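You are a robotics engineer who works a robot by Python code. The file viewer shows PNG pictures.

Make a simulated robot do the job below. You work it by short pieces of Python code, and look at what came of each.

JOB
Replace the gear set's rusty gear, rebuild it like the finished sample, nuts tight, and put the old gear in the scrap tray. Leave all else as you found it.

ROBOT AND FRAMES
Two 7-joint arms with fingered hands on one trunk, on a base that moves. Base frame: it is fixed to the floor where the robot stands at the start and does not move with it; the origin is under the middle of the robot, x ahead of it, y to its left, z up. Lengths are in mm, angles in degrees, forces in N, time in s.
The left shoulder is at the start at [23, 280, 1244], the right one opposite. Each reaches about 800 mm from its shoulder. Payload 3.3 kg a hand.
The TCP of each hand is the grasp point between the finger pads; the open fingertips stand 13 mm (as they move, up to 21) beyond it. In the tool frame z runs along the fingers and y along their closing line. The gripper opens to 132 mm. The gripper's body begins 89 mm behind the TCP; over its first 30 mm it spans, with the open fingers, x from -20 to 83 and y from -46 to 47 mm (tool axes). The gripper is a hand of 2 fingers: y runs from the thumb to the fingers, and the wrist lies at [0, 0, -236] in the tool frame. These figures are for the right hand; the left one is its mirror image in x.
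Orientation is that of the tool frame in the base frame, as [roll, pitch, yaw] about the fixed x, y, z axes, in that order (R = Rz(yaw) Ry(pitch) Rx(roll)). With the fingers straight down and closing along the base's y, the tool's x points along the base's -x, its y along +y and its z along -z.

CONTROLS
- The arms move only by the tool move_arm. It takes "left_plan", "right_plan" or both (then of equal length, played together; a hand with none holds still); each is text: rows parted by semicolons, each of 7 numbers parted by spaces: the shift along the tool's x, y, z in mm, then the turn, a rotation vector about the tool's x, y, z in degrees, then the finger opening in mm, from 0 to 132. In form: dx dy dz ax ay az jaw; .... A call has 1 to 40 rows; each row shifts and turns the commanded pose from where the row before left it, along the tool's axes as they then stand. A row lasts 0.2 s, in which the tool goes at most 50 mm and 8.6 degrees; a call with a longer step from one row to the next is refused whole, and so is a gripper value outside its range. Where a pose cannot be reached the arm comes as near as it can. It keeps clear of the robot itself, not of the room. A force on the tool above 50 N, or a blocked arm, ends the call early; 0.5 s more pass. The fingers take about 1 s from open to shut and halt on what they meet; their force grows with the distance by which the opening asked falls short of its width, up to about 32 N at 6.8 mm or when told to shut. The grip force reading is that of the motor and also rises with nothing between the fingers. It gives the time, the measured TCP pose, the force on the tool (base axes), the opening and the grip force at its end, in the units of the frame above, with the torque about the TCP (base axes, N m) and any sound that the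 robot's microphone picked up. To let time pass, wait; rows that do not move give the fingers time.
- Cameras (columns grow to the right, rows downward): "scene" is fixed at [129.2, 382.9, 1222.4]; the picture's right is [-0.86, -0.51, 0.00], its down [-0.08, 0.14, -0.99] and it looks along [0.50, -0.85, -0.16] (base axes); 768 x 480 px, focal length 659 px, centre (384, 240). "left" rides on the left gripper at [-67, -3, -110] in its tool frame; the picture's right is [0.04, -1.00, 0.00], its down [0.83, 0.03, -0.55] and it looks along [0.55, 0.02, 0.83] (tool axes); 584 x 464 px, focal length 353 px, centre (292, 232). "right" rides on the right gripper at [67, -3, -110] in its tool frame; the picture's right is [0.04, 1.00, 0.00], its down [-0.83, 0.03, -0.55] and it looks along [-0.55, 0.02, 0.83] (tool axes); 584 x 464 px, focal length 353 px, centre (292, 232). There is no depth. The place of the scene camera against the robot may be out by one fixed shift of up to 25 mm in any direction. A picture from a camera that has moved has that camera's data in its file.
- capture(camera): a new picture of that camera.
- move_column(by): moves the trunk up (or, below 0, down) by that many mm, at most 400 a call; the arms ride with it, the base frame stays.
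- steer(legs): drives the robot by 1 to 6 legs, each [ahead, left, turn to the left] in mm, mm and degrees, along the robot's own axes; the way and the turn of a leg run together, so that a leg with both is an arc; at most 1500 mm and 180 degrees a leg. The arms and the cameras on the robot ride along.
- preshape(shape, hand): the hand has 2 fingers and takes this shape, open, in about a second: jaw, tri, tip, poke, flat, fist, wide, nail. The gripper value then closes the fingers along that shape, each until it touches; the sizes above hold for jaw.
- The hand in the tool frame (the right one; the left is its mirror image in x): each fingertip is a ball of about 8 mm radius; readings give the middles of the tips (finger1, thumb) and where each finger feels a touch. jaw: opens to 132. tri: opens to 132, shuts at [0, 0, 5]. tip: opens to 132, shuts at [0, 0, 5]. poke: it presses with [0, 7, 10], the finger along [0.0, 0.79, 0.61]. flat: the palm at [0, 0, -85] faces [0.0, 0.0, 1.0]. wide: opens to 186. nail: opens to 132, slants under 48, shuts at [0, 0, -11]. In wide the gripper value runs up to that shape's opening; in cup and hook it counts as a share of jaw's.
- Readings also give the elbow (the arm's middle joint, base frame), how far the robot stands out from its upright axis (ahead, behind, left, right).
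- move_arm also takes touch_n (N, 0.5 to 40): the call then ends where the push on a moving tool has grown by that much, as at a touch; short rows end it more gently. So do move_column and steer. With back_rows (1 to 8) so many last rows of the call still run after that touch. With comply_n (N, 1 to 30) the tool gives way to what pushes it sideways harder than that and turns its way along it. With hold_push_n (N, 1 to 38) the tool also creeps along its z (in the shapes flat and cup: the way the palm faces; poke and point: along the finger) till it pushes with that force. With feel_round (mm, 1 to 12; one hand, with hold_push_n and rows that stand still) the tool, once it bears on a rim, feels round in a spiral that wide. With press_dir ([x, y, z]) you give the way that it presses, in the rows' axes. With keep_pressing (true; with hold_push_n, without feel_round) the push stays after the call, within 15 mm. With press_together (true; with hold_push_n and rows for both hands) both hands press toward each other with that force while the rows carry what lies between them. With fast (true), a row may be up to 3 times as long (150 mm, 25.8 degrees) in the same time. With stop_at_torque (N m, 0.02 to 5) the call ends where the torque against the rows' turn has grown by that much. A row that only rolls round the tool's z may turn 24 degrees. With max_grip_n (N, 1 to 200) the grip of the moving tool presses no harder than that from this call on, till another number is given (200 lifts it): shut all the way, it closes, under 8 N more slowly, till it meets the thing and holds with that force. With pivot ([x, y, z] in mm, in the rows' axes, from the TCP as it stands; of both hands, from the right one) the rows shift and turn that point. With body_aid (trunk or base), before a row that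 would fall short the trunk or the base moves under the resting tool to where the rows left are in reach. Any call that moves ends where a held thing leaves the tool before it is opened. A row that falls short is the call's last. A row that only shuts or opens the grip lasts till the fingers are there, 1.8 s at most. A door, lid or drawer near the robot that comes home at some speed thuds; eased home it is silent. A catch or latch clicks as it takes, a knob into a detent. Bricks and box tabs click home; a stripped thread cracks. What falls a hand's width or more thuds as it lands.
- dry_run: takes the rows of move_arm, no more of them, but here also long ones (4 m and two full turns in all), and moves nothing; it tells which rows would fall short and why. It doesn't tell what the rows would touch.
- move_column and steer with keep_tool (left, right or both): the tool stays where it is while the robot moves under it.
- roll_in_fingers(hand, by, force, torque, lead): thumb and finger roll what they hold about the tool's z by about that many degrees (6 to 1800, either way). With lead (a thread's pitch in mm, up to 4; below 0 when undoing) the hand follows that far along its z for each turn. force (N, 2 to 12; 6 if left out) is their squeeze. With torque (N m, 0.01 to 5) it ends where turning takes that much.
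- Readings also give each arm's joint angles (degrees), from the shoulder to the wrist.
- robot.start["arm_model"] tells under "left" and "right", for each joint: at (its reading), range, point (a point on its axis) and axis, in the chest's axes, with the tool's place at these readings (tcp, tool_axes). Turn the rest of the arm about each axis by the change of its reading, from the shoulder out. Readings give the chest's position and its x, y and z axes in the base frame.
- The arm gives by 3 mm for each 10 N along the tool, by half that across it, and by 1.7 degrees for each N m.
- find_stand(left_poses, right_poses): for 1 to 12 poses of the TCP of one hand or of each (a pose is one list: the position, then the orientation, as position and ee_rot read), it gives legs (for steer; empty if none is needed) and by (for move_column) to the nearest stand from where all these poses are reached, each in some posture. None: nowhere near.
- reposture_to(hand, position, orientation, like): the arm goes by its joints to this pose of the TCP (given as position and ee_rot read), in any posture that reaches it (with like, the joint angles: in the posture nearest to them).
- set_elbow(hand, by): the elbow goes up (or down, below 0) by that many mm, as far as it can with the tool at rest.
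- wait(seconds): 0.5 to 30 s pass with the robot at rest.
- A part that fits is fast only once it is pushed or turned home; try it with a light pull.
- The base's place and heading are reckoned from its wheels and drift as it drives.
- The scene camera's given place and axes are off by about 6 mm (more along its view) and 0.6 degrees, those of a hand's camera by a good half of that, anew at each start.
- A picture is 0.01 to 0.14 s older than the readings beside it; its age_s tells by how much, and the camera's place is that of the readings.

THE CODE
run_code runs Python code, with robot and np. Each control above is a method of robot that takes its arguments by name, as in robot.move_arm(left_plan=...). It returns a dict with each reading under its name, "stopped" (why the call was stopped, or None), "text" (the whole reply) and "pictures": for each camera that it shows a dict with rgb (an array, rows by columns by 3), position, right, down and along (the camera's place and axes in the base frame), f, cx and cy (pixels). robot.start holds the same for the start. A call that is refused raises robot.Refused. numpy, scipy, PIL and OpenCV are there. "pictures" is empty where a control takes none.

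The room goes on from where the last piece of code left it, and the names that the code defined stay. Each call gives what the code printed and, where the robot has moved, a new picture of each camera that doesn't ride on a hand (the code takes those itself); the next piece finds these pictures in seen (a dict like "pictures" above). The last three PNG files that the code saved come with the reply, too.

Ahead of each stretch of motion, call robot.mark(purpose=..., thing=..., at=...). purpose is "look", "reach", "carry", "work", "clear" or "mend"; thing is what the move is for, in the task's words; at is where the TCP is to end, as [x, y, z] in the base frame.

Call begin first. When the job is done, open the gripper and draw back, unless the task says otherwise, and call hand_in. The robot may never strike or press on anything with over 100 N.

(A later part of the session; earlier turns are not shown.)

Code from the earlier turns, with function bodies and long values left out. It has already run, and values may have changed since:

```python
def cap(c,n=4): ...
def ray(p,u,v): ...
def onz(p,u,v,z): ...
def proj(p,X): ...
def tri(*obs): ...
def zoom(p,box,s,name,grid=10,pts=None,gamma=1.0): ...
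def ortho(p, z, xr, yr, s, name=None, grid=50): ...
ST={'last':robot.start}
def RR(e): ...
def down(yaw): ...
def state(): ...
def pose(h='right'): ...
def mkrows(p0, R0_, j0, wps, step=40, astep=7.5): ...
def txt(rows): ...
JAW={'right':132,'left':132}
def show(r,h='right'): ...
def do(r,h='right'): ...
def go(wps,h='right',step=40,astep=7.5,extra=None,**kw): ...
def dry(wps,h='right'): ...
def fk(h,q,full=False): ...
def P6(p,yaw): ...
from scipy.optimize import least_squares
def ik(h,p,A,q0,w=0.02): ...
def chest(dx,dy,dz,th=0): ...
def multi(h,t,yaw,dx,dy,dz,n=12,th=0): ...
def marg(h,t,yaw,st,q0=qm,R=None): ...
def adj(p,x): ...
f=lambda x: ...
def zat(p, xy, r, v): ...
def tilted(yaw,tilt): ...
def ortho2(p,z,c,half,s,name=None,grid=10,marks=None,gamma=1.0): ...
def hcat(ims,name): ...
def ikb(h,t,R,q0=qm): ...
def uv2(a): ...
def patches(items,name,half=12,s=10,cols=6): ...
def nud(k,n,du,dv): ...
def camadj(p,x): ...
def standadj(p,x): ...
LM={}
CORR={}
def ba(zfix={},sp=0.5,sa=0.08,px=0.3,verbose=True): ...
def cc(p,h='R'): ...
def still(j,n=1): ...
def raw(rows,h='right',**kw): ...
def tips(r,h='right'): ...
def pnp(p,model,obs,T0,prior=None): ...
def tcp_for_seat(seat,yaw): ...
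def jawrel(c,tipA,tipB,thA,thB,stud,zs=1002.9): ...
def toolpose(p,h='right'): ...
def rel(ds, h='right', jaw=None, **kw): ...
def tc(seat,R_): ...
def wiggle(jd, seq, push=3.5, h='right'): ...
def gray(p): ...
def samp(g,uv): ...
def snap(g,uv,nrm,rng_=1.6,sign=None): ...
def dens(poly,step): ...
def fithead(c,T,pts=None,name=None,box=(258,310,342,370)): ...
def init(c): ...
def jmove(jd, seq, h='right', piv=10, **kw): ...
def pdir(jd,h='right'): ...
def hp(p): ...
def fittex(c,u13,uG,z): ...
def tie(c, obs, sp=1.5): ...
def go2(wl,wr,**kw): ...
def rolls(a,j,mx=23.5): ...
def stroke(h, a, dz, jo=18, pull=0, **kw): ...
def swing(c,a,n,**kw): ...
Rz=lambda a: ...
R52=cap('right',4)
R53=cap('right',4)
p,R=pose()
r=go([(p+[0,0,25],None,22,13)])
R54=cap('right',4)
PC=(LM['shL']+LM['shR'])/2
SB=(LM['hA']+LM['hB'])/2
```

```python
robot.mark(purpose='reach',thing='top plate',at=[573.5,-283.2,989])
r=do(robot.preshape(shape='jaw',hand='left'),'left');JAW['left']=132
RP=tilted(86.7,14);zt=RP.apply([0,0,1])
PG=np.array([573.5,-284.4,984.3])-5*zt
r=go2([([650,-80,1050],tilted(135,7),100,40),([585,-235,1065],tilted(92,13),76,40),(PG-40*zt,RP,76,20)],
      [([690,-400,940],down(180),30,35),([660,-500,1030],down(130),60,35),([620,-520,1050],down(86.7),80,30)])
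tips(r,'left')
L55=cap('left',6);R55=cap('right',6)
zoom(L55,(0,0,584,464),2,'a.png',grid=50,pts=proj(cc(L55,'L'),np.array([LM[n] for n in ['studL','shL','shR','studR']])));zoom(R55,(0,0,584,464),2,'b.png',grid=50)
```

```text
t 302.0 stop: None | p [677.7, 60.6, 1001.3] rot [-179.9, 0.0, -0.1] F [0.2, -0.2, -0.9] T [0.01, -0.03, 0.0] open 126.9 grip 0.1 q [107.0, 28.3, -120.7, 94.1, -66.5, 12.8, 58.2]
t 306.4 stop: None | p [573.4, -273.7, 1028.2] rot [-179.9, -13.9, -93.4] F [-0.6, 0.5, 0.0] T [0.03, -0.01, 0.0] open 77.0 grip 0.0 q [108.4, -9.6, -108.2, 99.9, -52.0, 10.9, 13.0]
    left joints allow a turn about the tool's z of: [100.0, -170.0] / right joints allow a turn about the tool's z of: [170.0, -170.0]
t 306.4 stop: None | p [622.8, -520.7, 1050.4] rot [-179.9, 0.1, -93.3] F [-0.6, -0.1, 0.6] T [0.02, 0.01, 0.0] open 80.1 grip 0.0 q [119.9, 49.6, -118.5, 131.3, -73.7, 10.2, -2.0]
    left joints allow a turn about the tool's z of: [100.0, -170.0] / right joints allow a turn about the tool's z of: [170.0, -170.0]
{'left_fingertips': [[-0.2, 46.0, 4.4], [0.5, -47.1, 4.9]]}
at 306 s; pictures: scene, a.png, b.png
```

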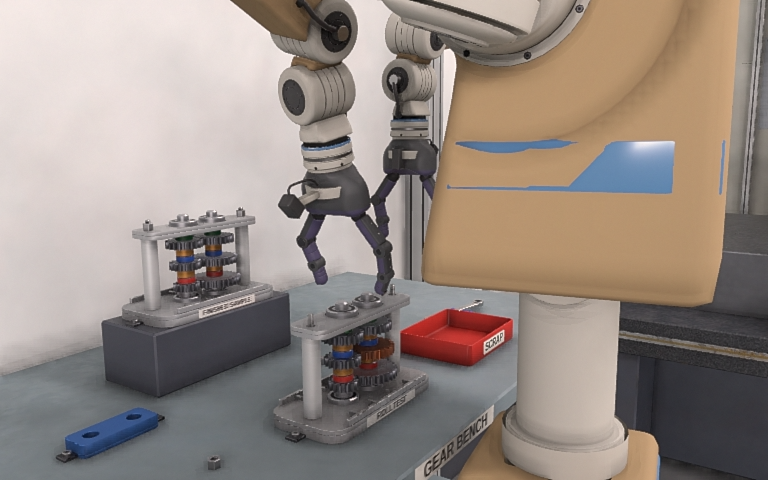

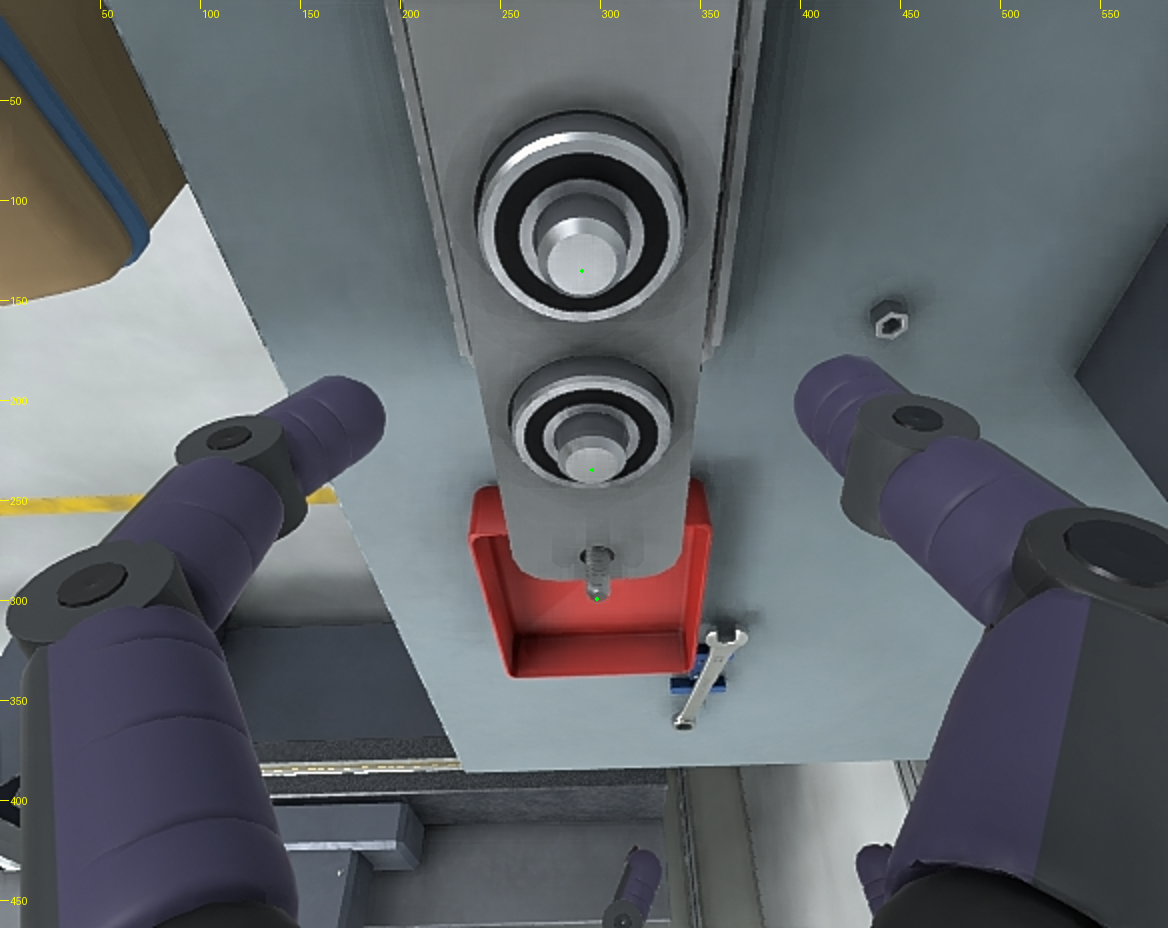

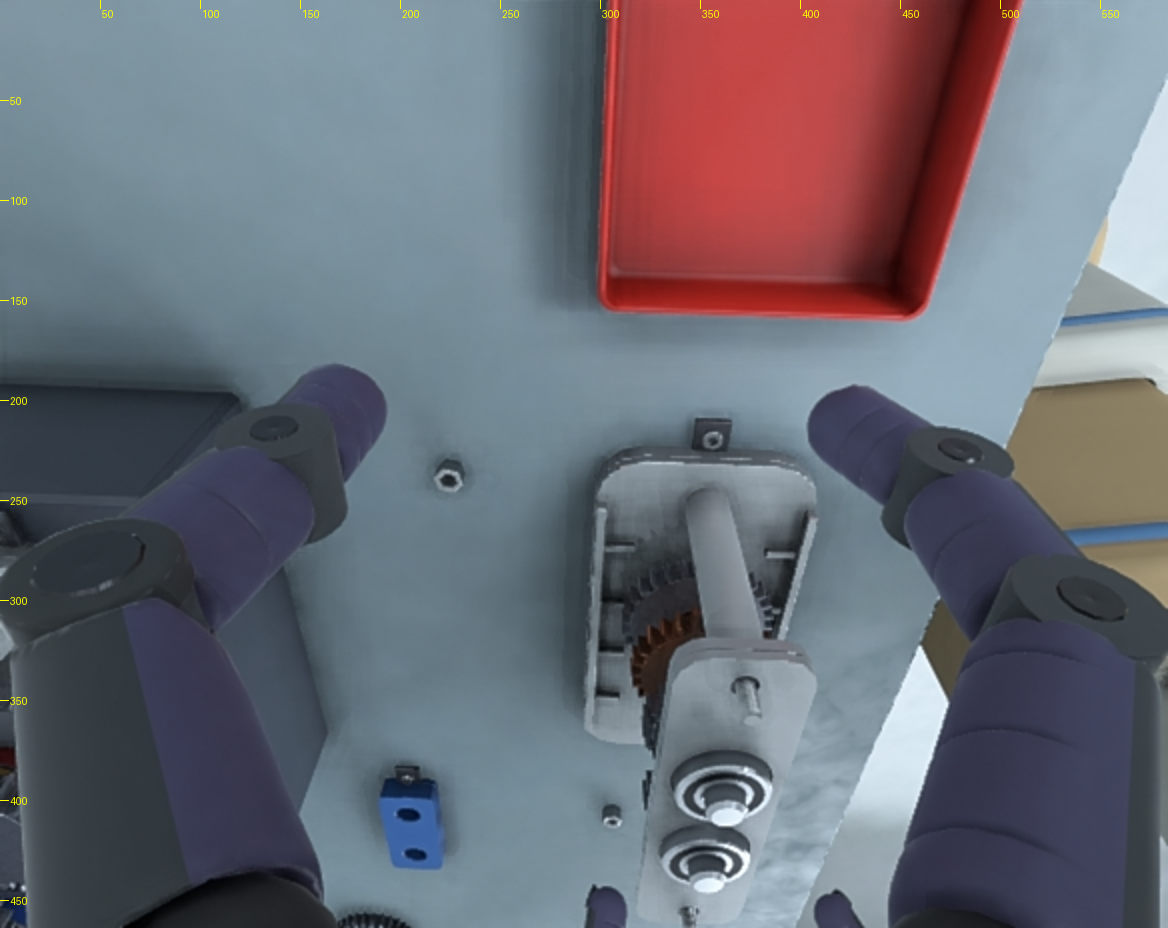

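```python
import inspect
print(pose('left'),pose('right'))
print(PG,zt,JAW)
```

```text
(array([ 573.4, -273.7, 1028.2]), Rotation.from_matrix(array([[-0.1, -1. , -0. ],
                            [-1. ,  0.1, -0.2],
                            [ 0.2, -0. , -1. ]]))) (array([ 622.8, -520.7, 1050.4]), Rotation.from_matrix(array([[-0.1, -1. ,  0. ],
                            [-1. ,  0.1,  0. ],
                            [-0. , -0. , -1. ]])))
[ 573.6 -283.2  989.2] [-0.  -0.2 -1. ] {'right': 80.0, 'left': 76.0}
at 306 s; pictures: none, as the robot has not moved
```

```python
L56=cap('left');S56=cap('scene');R56=cap('right')
zoom(L56,(0,0,584,464),2,'a.png',grid=50,pts=[proj(cc(L56,'L'),LM[k]) for k in LM])
zoom(S56,(0,0,768,480),1.7,'b.png',grid=50)
zoom(R56,(0,0,584,464),2,'c.png',grid=50)
print(LM)
```

```text
{'bsA': array([770.1,  -2.8, 866.7]), 'bsB': array([ 763. , -117. ,  867.6]), 'clL': array([ 580.2, -164.3,  867.4]), 'clR': array([ 566.4, -404.9,  868.3]), 'hA': array([768.3, -31.5, 875.2]), 'hB': array([764.7, -87.6, 875.7]), 'new': array([834.2, 132.8, 879.7]), 'ring': array([ 866.2, -655.2,  868.1]), 'rs1': array([ 625.4, -694.5,  865.9]), 'rs2': array([ 623.8, -722.5,  866.1]), 'sclL': array([ 868.9, -180.2,  958.3]), 'sclR': array([ 860.1, -419.6,  953.8]), 'shL': array([ 575.2, -256.9, 1003.3]), 'shR': array([ 572.1, -311.8, 1003.8]), 'sshL': array([ 865.4, -273.6, 1092.4]), 'sshR': array([ 861.6, -328. , 1092.7]), 'studL': array([ 578.5, -196.4, 1002. ]), 'studR': array([ 568.3, -372.4, 1002.4]), 'w13': array([ 748.5, -629.9,  865.7]), 'b1': array([ 647.9, -677.2,  870.1]), 'b2': array([ 604.4, -674.8,  869.4]), 'b3': array([ 644.4, -742.4,  870.2]), 'b4': array([ 600.9, -740. ,  869.7])}
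at 306 s; pictures: a.png, b.png, c.png
```

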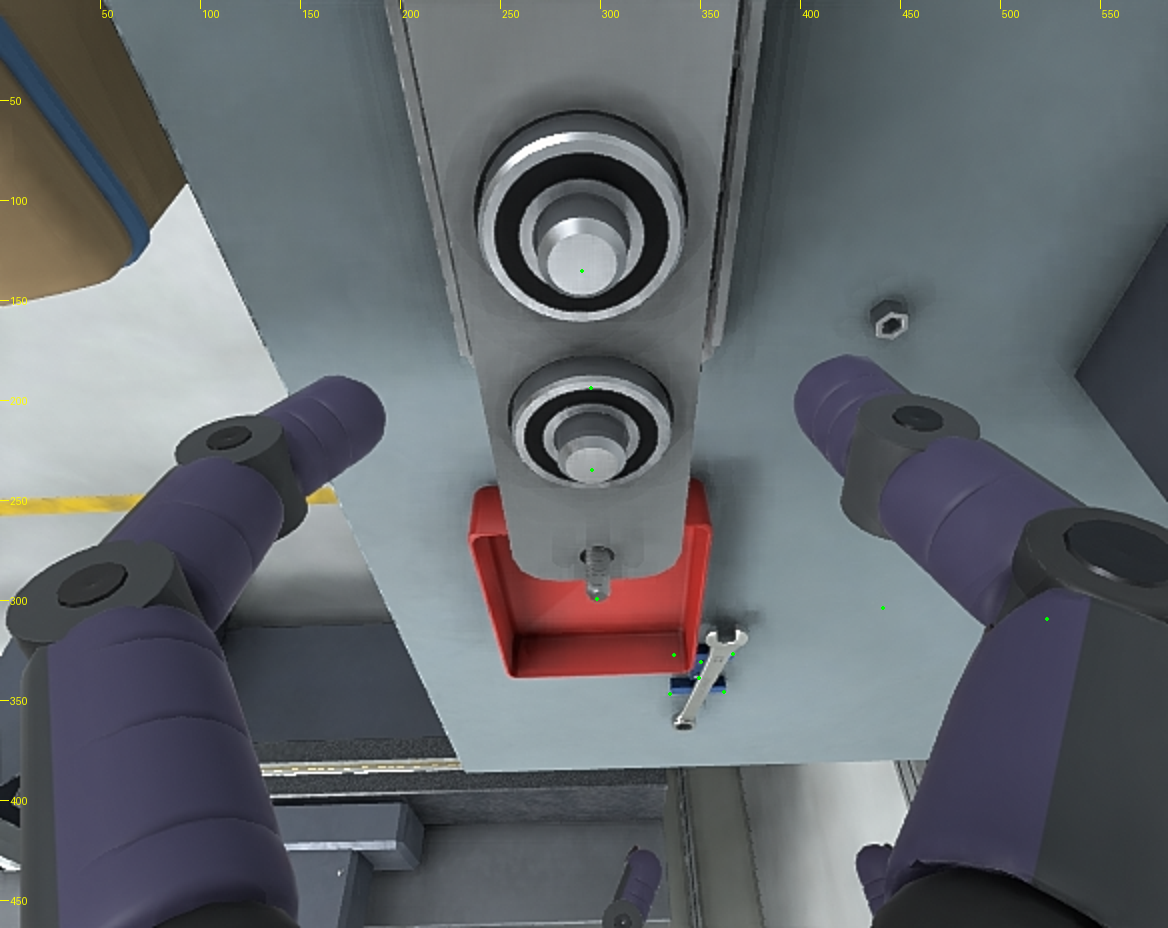

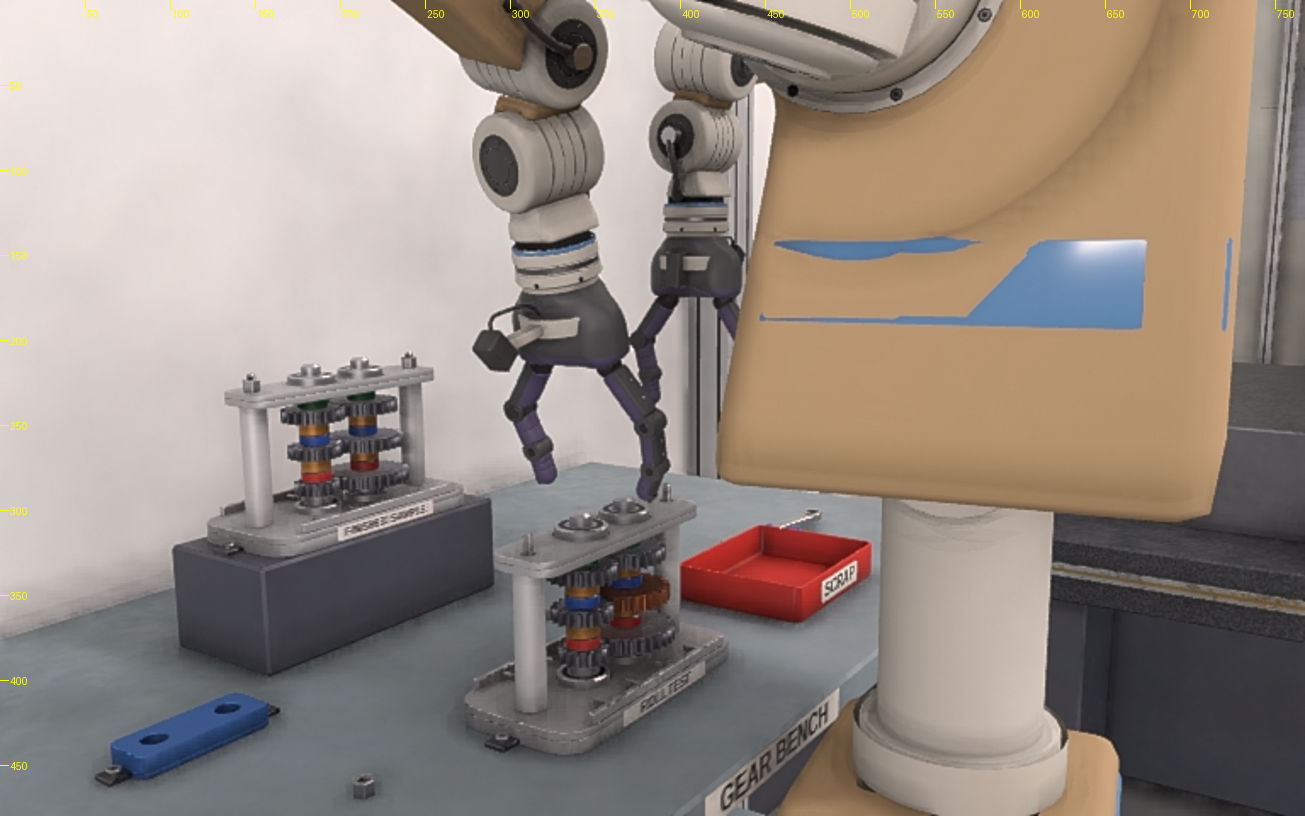

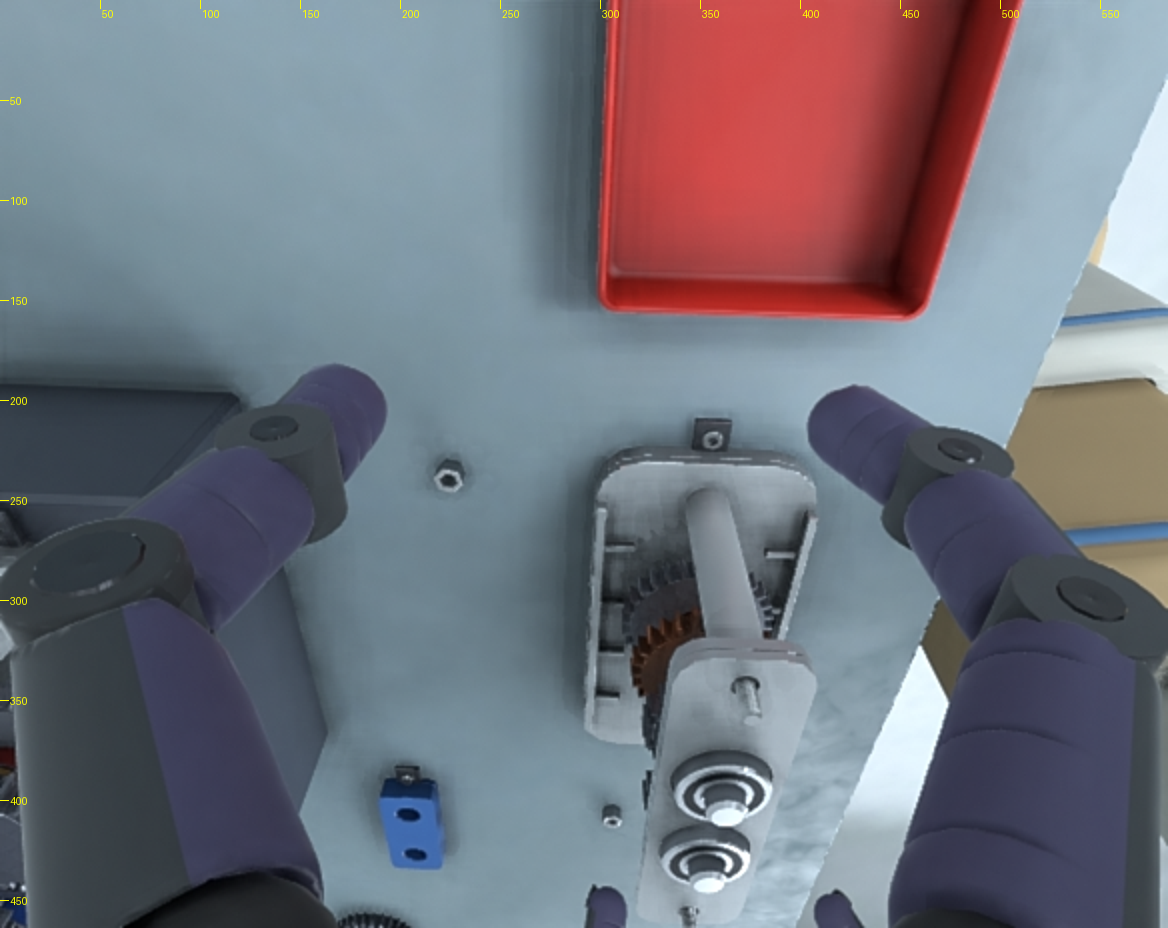

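```python
robot.mark(purpose='reach',thing='top plate',at=PG.round(1).tolist())
PGc=PG+np.array([0,-0.5,0.0])
r=go([(PGc-12*zt,RP,68,20),(PGc,RP,64,8)],'left',extra=still(64,1),touch_n=8)
L57=cap('left');S57=cap('scene');tips(r,'left')
zoom(L57,(0,0,584,464),2,'a.png',grid=50,pts=[proj(cc(L57,'L'),LM[k]) for k in LM])
zoom(S57,(280,240,440,380),6,'b.png',grid=20)
```

```text
t 308.6 stop: None | p [575.7, -283.7, 989.4] rot [-179.9, -13.9, -93.4] F [-0.6, 0.0, -0.3] T [-0.04, -0.02, 0.0] open 63.3 grip 0.1 q [102.9, -13.1, -112.1, 95.1, -50.1, 7.4, 10.6]
    left joints allow a turn about the tool's z of: [60.0, -170.0]
{'left_fingertips': [[0.2, 38.8, 5.0], [0.4, -39.7, 4.9]]}
at 309 s; pictures: scene, a.png, b.png
```

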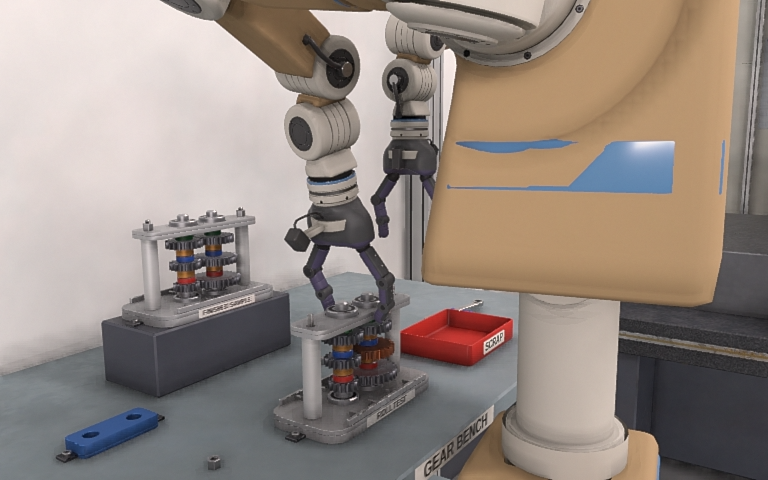

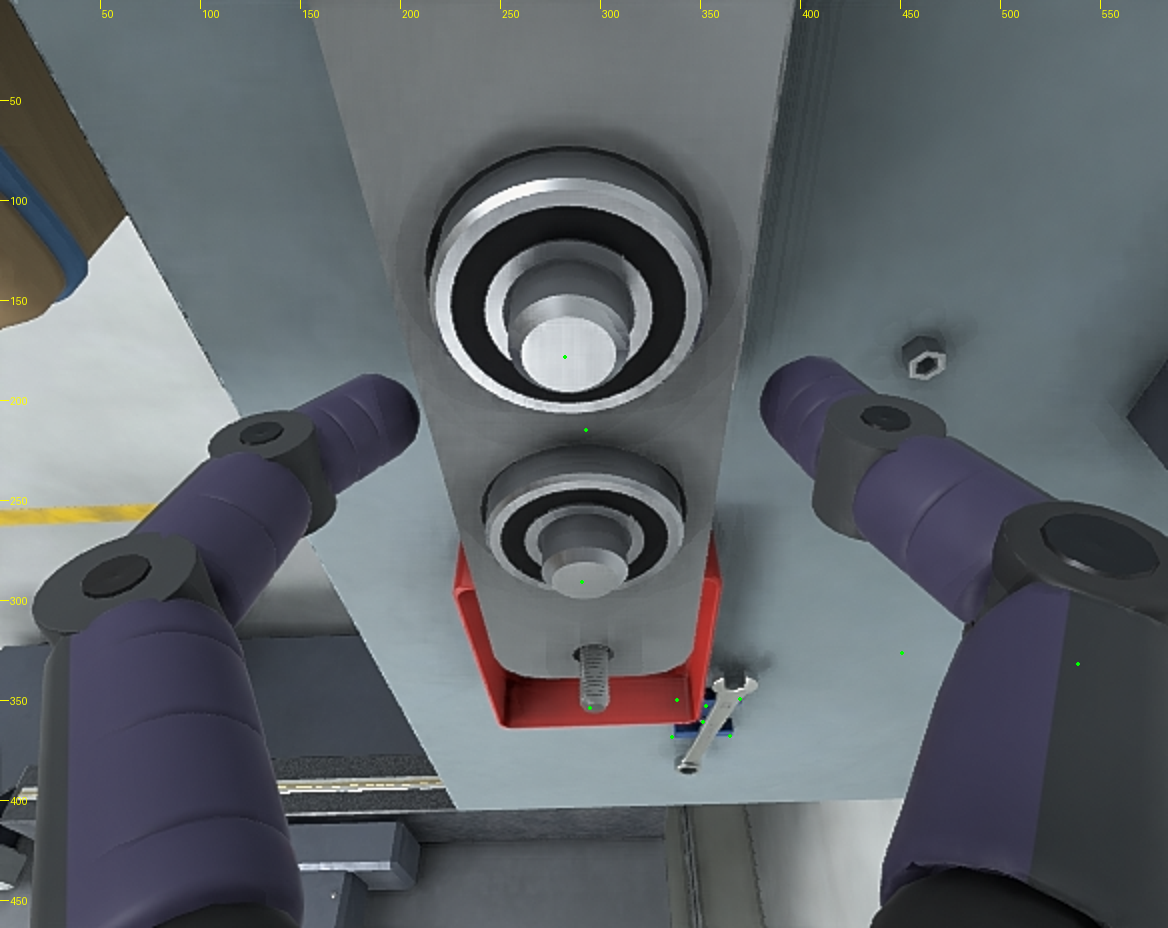

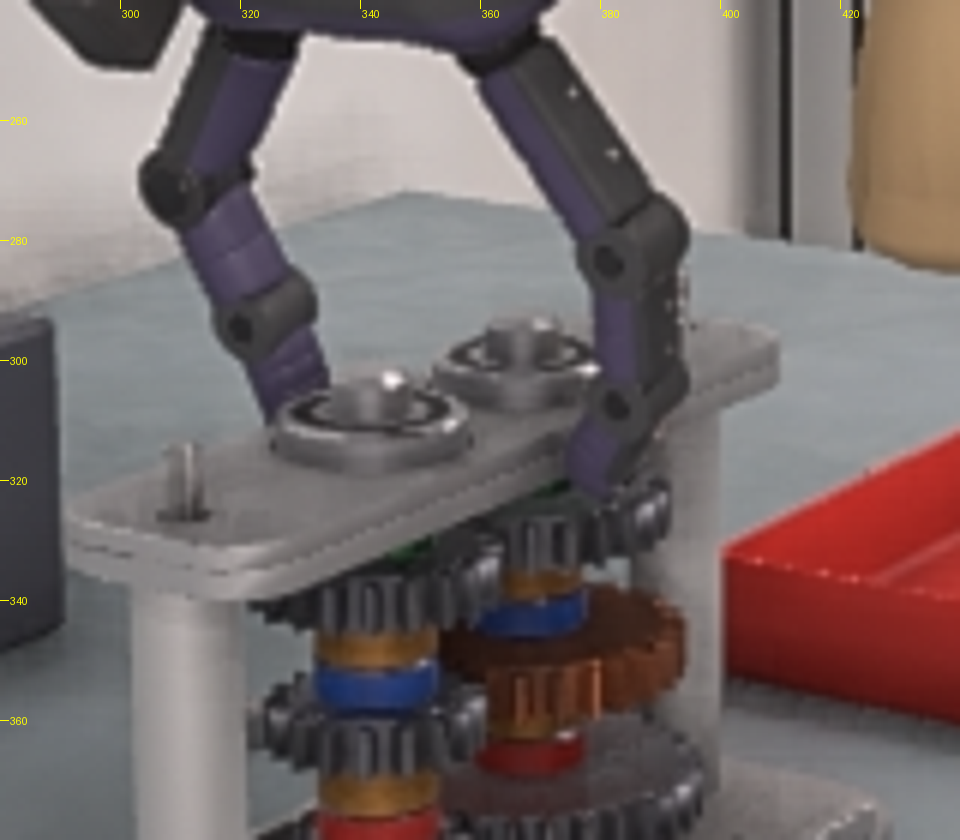

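```python
p,R=pose('left')
d=R.inv().apply([-1.9,0.1,0])
r=raw([list(d)+[0,0,0,58]]+still(0,1)+still(0,2),'left',max_grip_n=200)
tips(r,'left')
L58=cap('left');S58=cap('scene');PL_grip=pose('left')
zoom(L58,(0,0,584,464),2,'a.png',grid=50,pts=[proj(cc(L58,'L'),LM[k]) for k in LM])
zoom(S58,(280,240,440,380),6,'b.png',grid=20)
```

```text
t 310.6 stop: None | p [572.3, -283.7, 988.3] rot [-180.0, -13.9, -93.4] F [0.6, -1.1, 0.0] T [-0.03, 0.01, 0.0] open 48.0 grip 32.1 q [102.8, -12.9, -112.1, 95.8, -50.1, 7.0, 10.9]
    left joints allow a turn about the tool's z of: [60.0, -170.0]
{'left_fingertips': [[0.5, 30.9, 5.4], [-0.2, -32.0, 3.8]], 'left_touch': [[-0.5, 27.5, 5.5], [0.4, -26.5, 4.4]]}
at 311 s; pictures: scene, a.png, b.png
```

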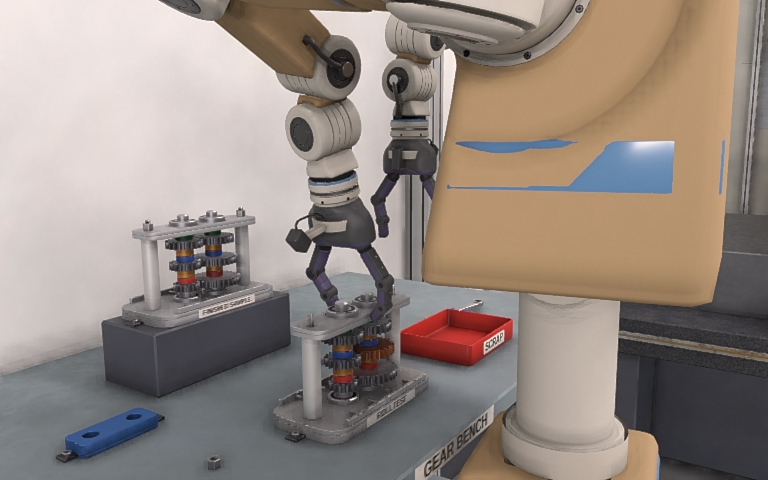

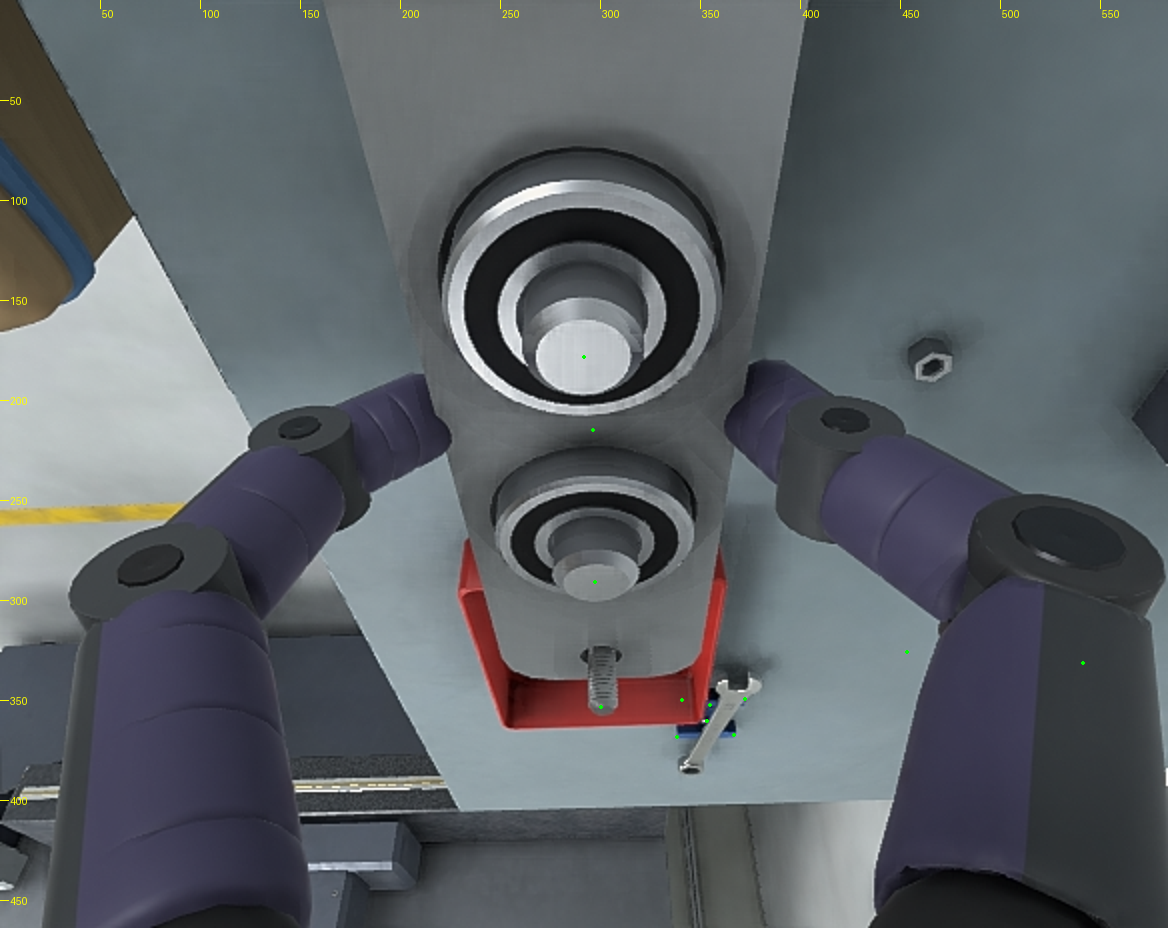

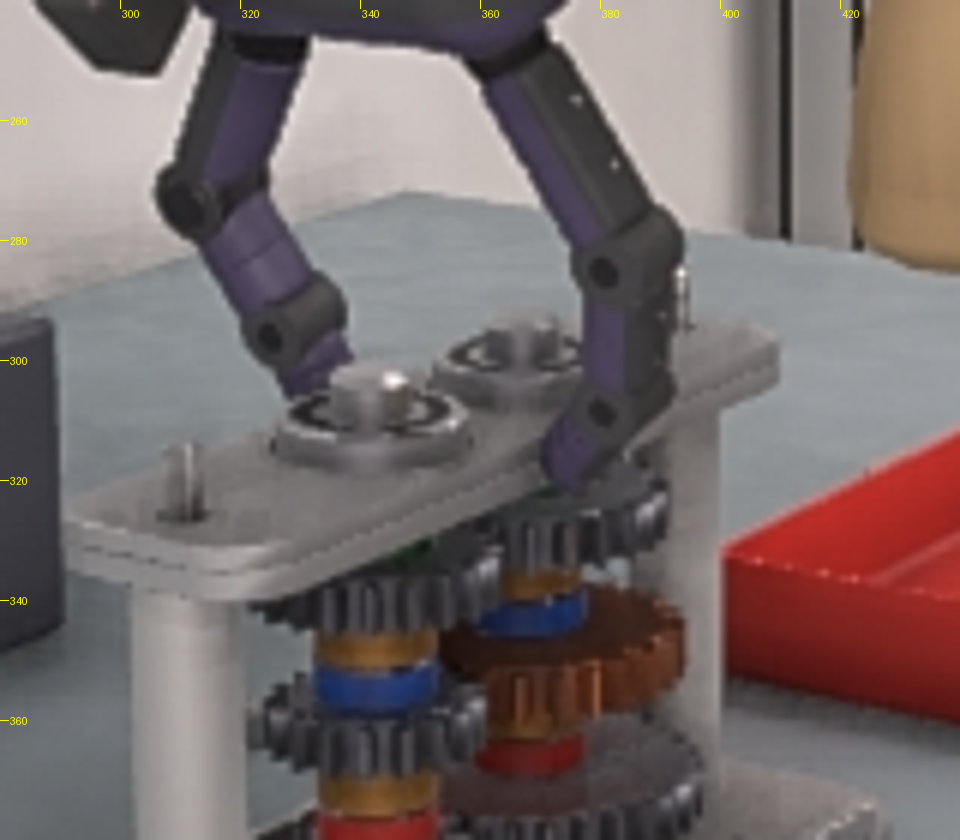

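```python
robot.mark(purpose='carry',thing='top plate',at=[766.5,-59.6,885])
r=rel([([0,0,8],2),([0,0,30],5)],'left',touch_n=15)
tips(r,'left')
L59=cap('left');S59=cap('scene');PL_up=pose('left')
zoom(L59,(0,0,584,464),2,'a.png',grid=50,pts=[proj(cc(L59,'L'),LM[k]) for k in LM])
zoom(S59,(280,240,440,380),6,'b.png',grid=20)
```

```text
t 313.0 stop: stopped in row 7 (left hand): the held thing left the tool; the commanded pose is now the measured one | p [572.6, -283.5, 1026.5] rot [-179.9, -13.9, -93.4] F [0.1, -0.3, 0.2] T [-0.01, -0.05, -0.01] open 5.7 grip 0.1 q [108.8, -11.6, -108.5, 98.4, -51.4, 11.5, 13.8]
    left joints allow a turn about the tool's z of: [80.0, -170.0] / stopped in row 7 (left hand): the held thing left the tool; the commanded pose is now the measured one
{'left_fingertips': [[0.3, 9.7, 5.1], [0.1, -14.5, 4.6]]}
at 313 s; pictures: scene, a.png, b.png
```

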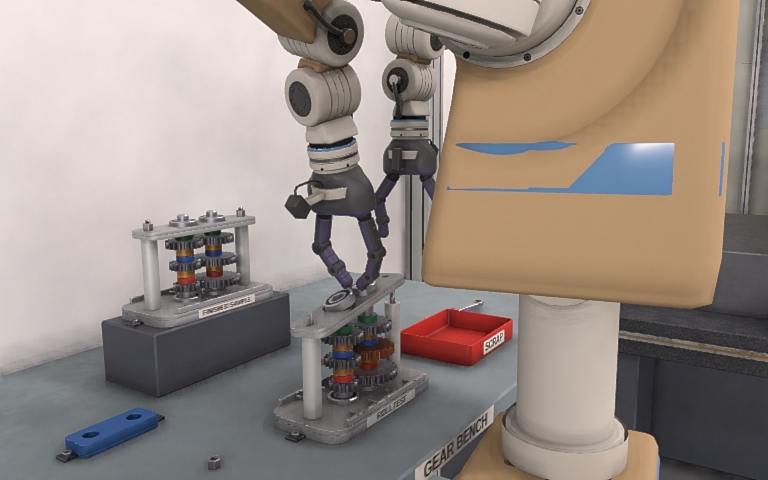

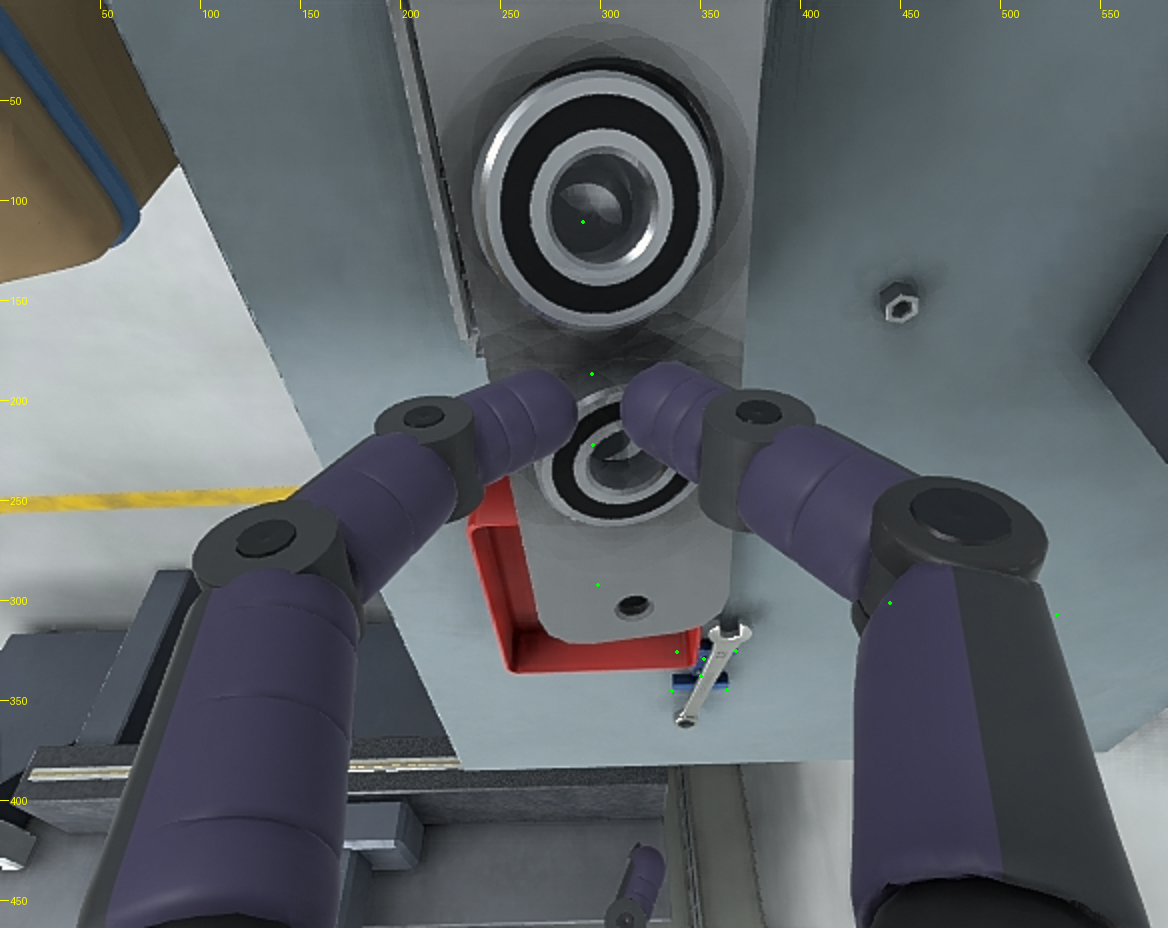

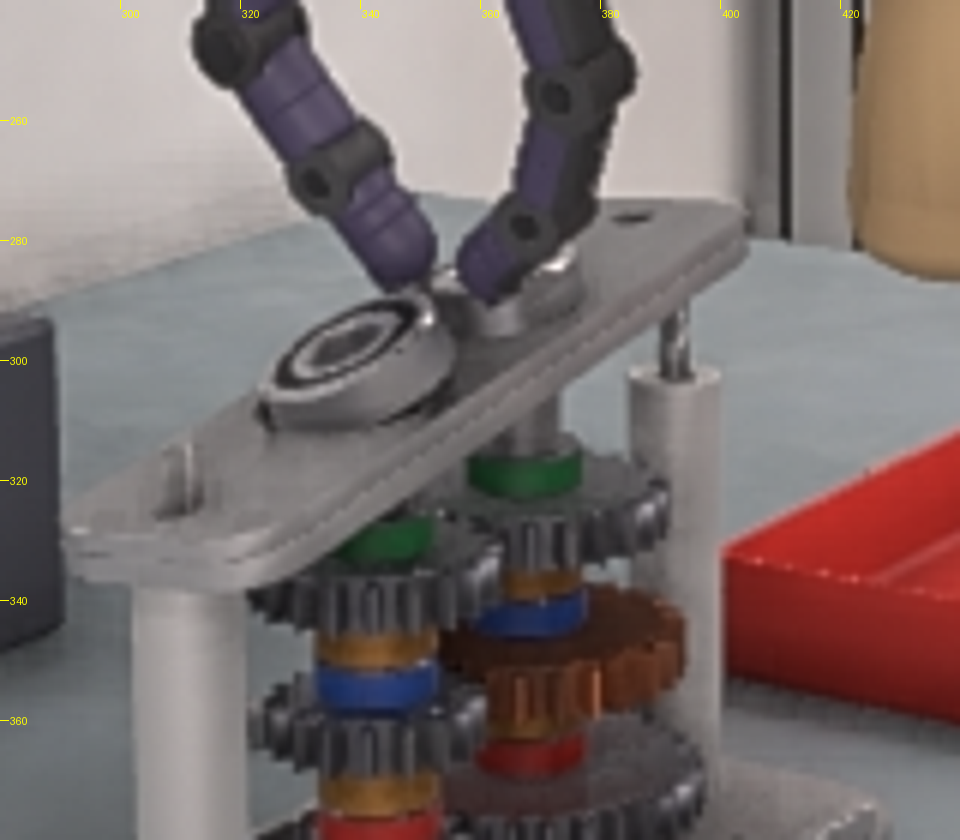

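```python
R59=cap('right',6);L59=cap('left',6);S59=cap('scene',8)
zoom(R59,(280,220,440,464),4,'a.png',grid=20)
zoom(L59,(200,0,400,340),3,'b.png',grid=20)
zoom(S59,(285,260,410,350),9,'c.png',grid=10)
print(ST['last']['text'])
```

```text
clock: 313.0
left_position: [572.6, -283.5, 1026.5]
left_ee_rot: [-179.9, -13.9, -93.4]
left_force: [0.1, -0.3, 0.2]
left_wrist_torque: [-0.01, -0.05, -0.01]
left_opening: 5.7
left_gripper_force: 0.1
left_shape: jaw
left_fingertips: [[0.3, 9.7, 5.1], [0.1, -14.5, 4.6]]
left_joint angles: [108.8, -11.6, -108.5, 98.4, -51.4, 11.5, 13.8]
left_elbow: [557.0, -16.5, 1395.2]
right_position: [622.7, -520.9, 1050.2]
right_ee_rot: [-179.9, 0.1, -93.3]
right_force: [0.4, 0.2, 0.1]
right_wrist_torque: [0.01, 0.02, 0.01]
right_opening: 80.1
right_gripper_force: 0.0
right_shape: nail
right_fingertips: [[0.2, 48.4, 5.8], [-0.9, -48.7, 5.2]]
right_joint angles: [120.1, 49.6, -118.5, 131.4, -73.8, 10.4, -2.0]
right_elbow: [544.8, -703.7, 1407.3]
left joints allow a turn about the tool's z of: [80.0, -170.0]
trunk travel left (down, up): [-598.0, 163.0]
robot x, y, heading: [289.9, -246.8, 6.0]
stands out: [376.0, 307.0, 339.0, 559.0]
chest position: [294.5, -244.7, 1316.7]
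chest axes: [[0.994, 0.1088, -0.0085], [-0.1088, 0.9941, 0.0019], [0.0087, -0.0009, 1.0]]
stopped in row 7 (left hand): the held thing left the tool; the commanded pose is now the measured one
at 313 s; pictures: a.png, b.png, c.png
```

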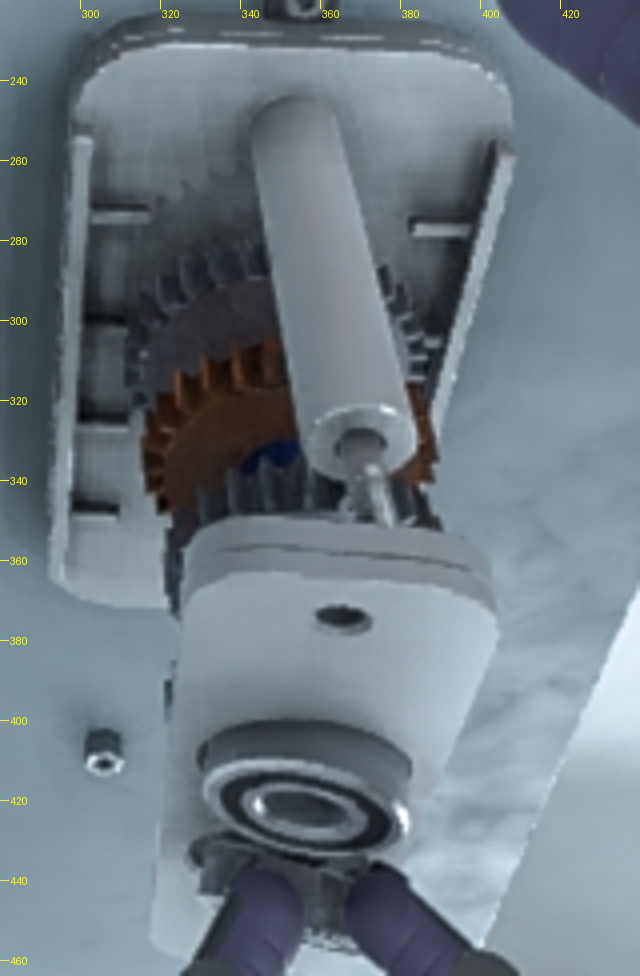

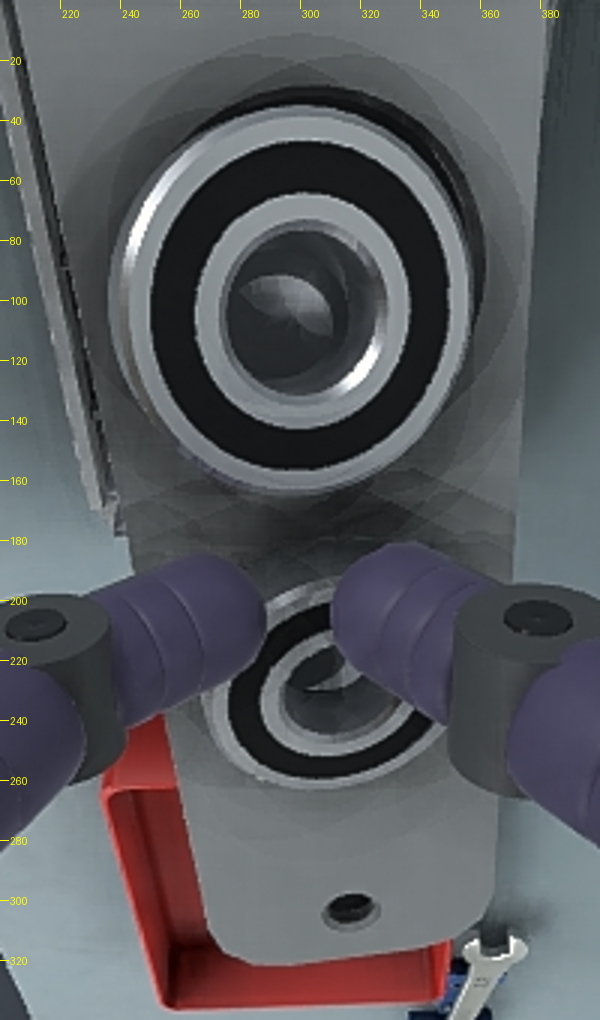

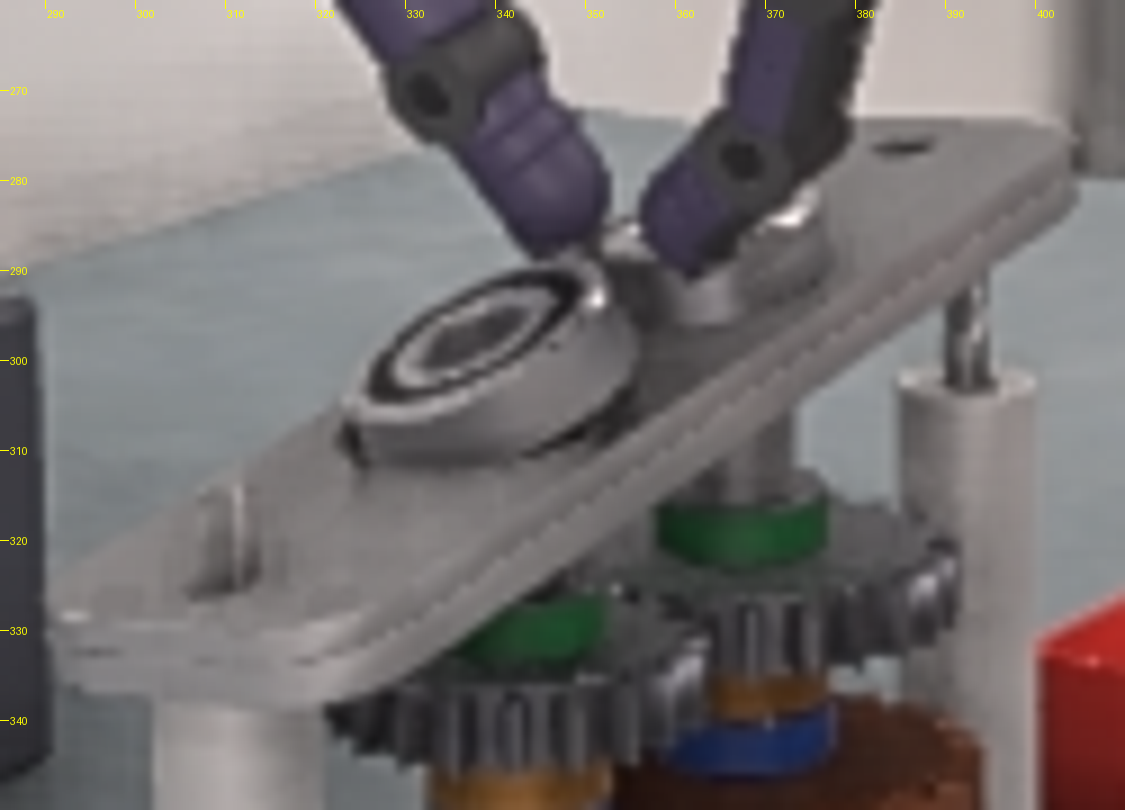

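```python
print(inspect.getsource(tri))
cL=cc(L59,'L');cR=cc(R59,'R');cS=dict(CORR['S0'],rgb=S59['rgb'])
print(type(CORR['S0']), CORR['S0'].keys() if isinstance(CORR['S0'],dict) else None)
for nm,obs in {'holeR':[(cL,(316.8,303.7)),(cR,(365.5,374.8)),(cS,(385.2,276.3))],'bR':[(cL,(311,233)),(cR,(356,421.7))],'bL':[(cL,(300.7,103)),(cS,(338,297.4))]}.items():
    f=lambda X: np.concatenate([proj(c,X)-np.array(u) for c,u in obs])
    s=least_squares(f,[575,-300,1000.]);print(nm,s.x.round(1),s.fun.round(1))
zoom(L59,(230,20,380,180),7,'a.png',grid=10)
zoom(L59,(250,180,380,330),7,'b.png',grid=10)
zoom(R59,(310,340,410,464),8,'c.png',grid=10)
```

```text
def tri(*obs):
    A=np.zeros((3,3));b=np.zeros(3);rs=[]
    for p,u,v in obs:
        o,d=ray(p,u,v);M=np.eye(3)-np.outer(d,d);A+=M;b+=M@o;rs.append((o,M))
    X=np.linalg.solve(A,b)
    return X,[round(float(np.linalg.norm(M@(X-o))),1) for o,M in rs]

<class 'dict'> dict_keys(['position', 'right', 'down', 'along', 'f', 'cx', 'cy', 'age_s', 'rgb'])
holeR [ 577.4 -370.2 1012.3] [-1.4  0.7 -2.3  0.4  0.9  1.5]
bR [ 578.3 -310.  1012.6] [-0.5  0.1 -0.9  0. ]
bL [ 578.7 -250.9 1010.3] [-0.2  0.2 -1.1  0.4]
at 313 s; pictures: a.png, b.png, c.png
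```

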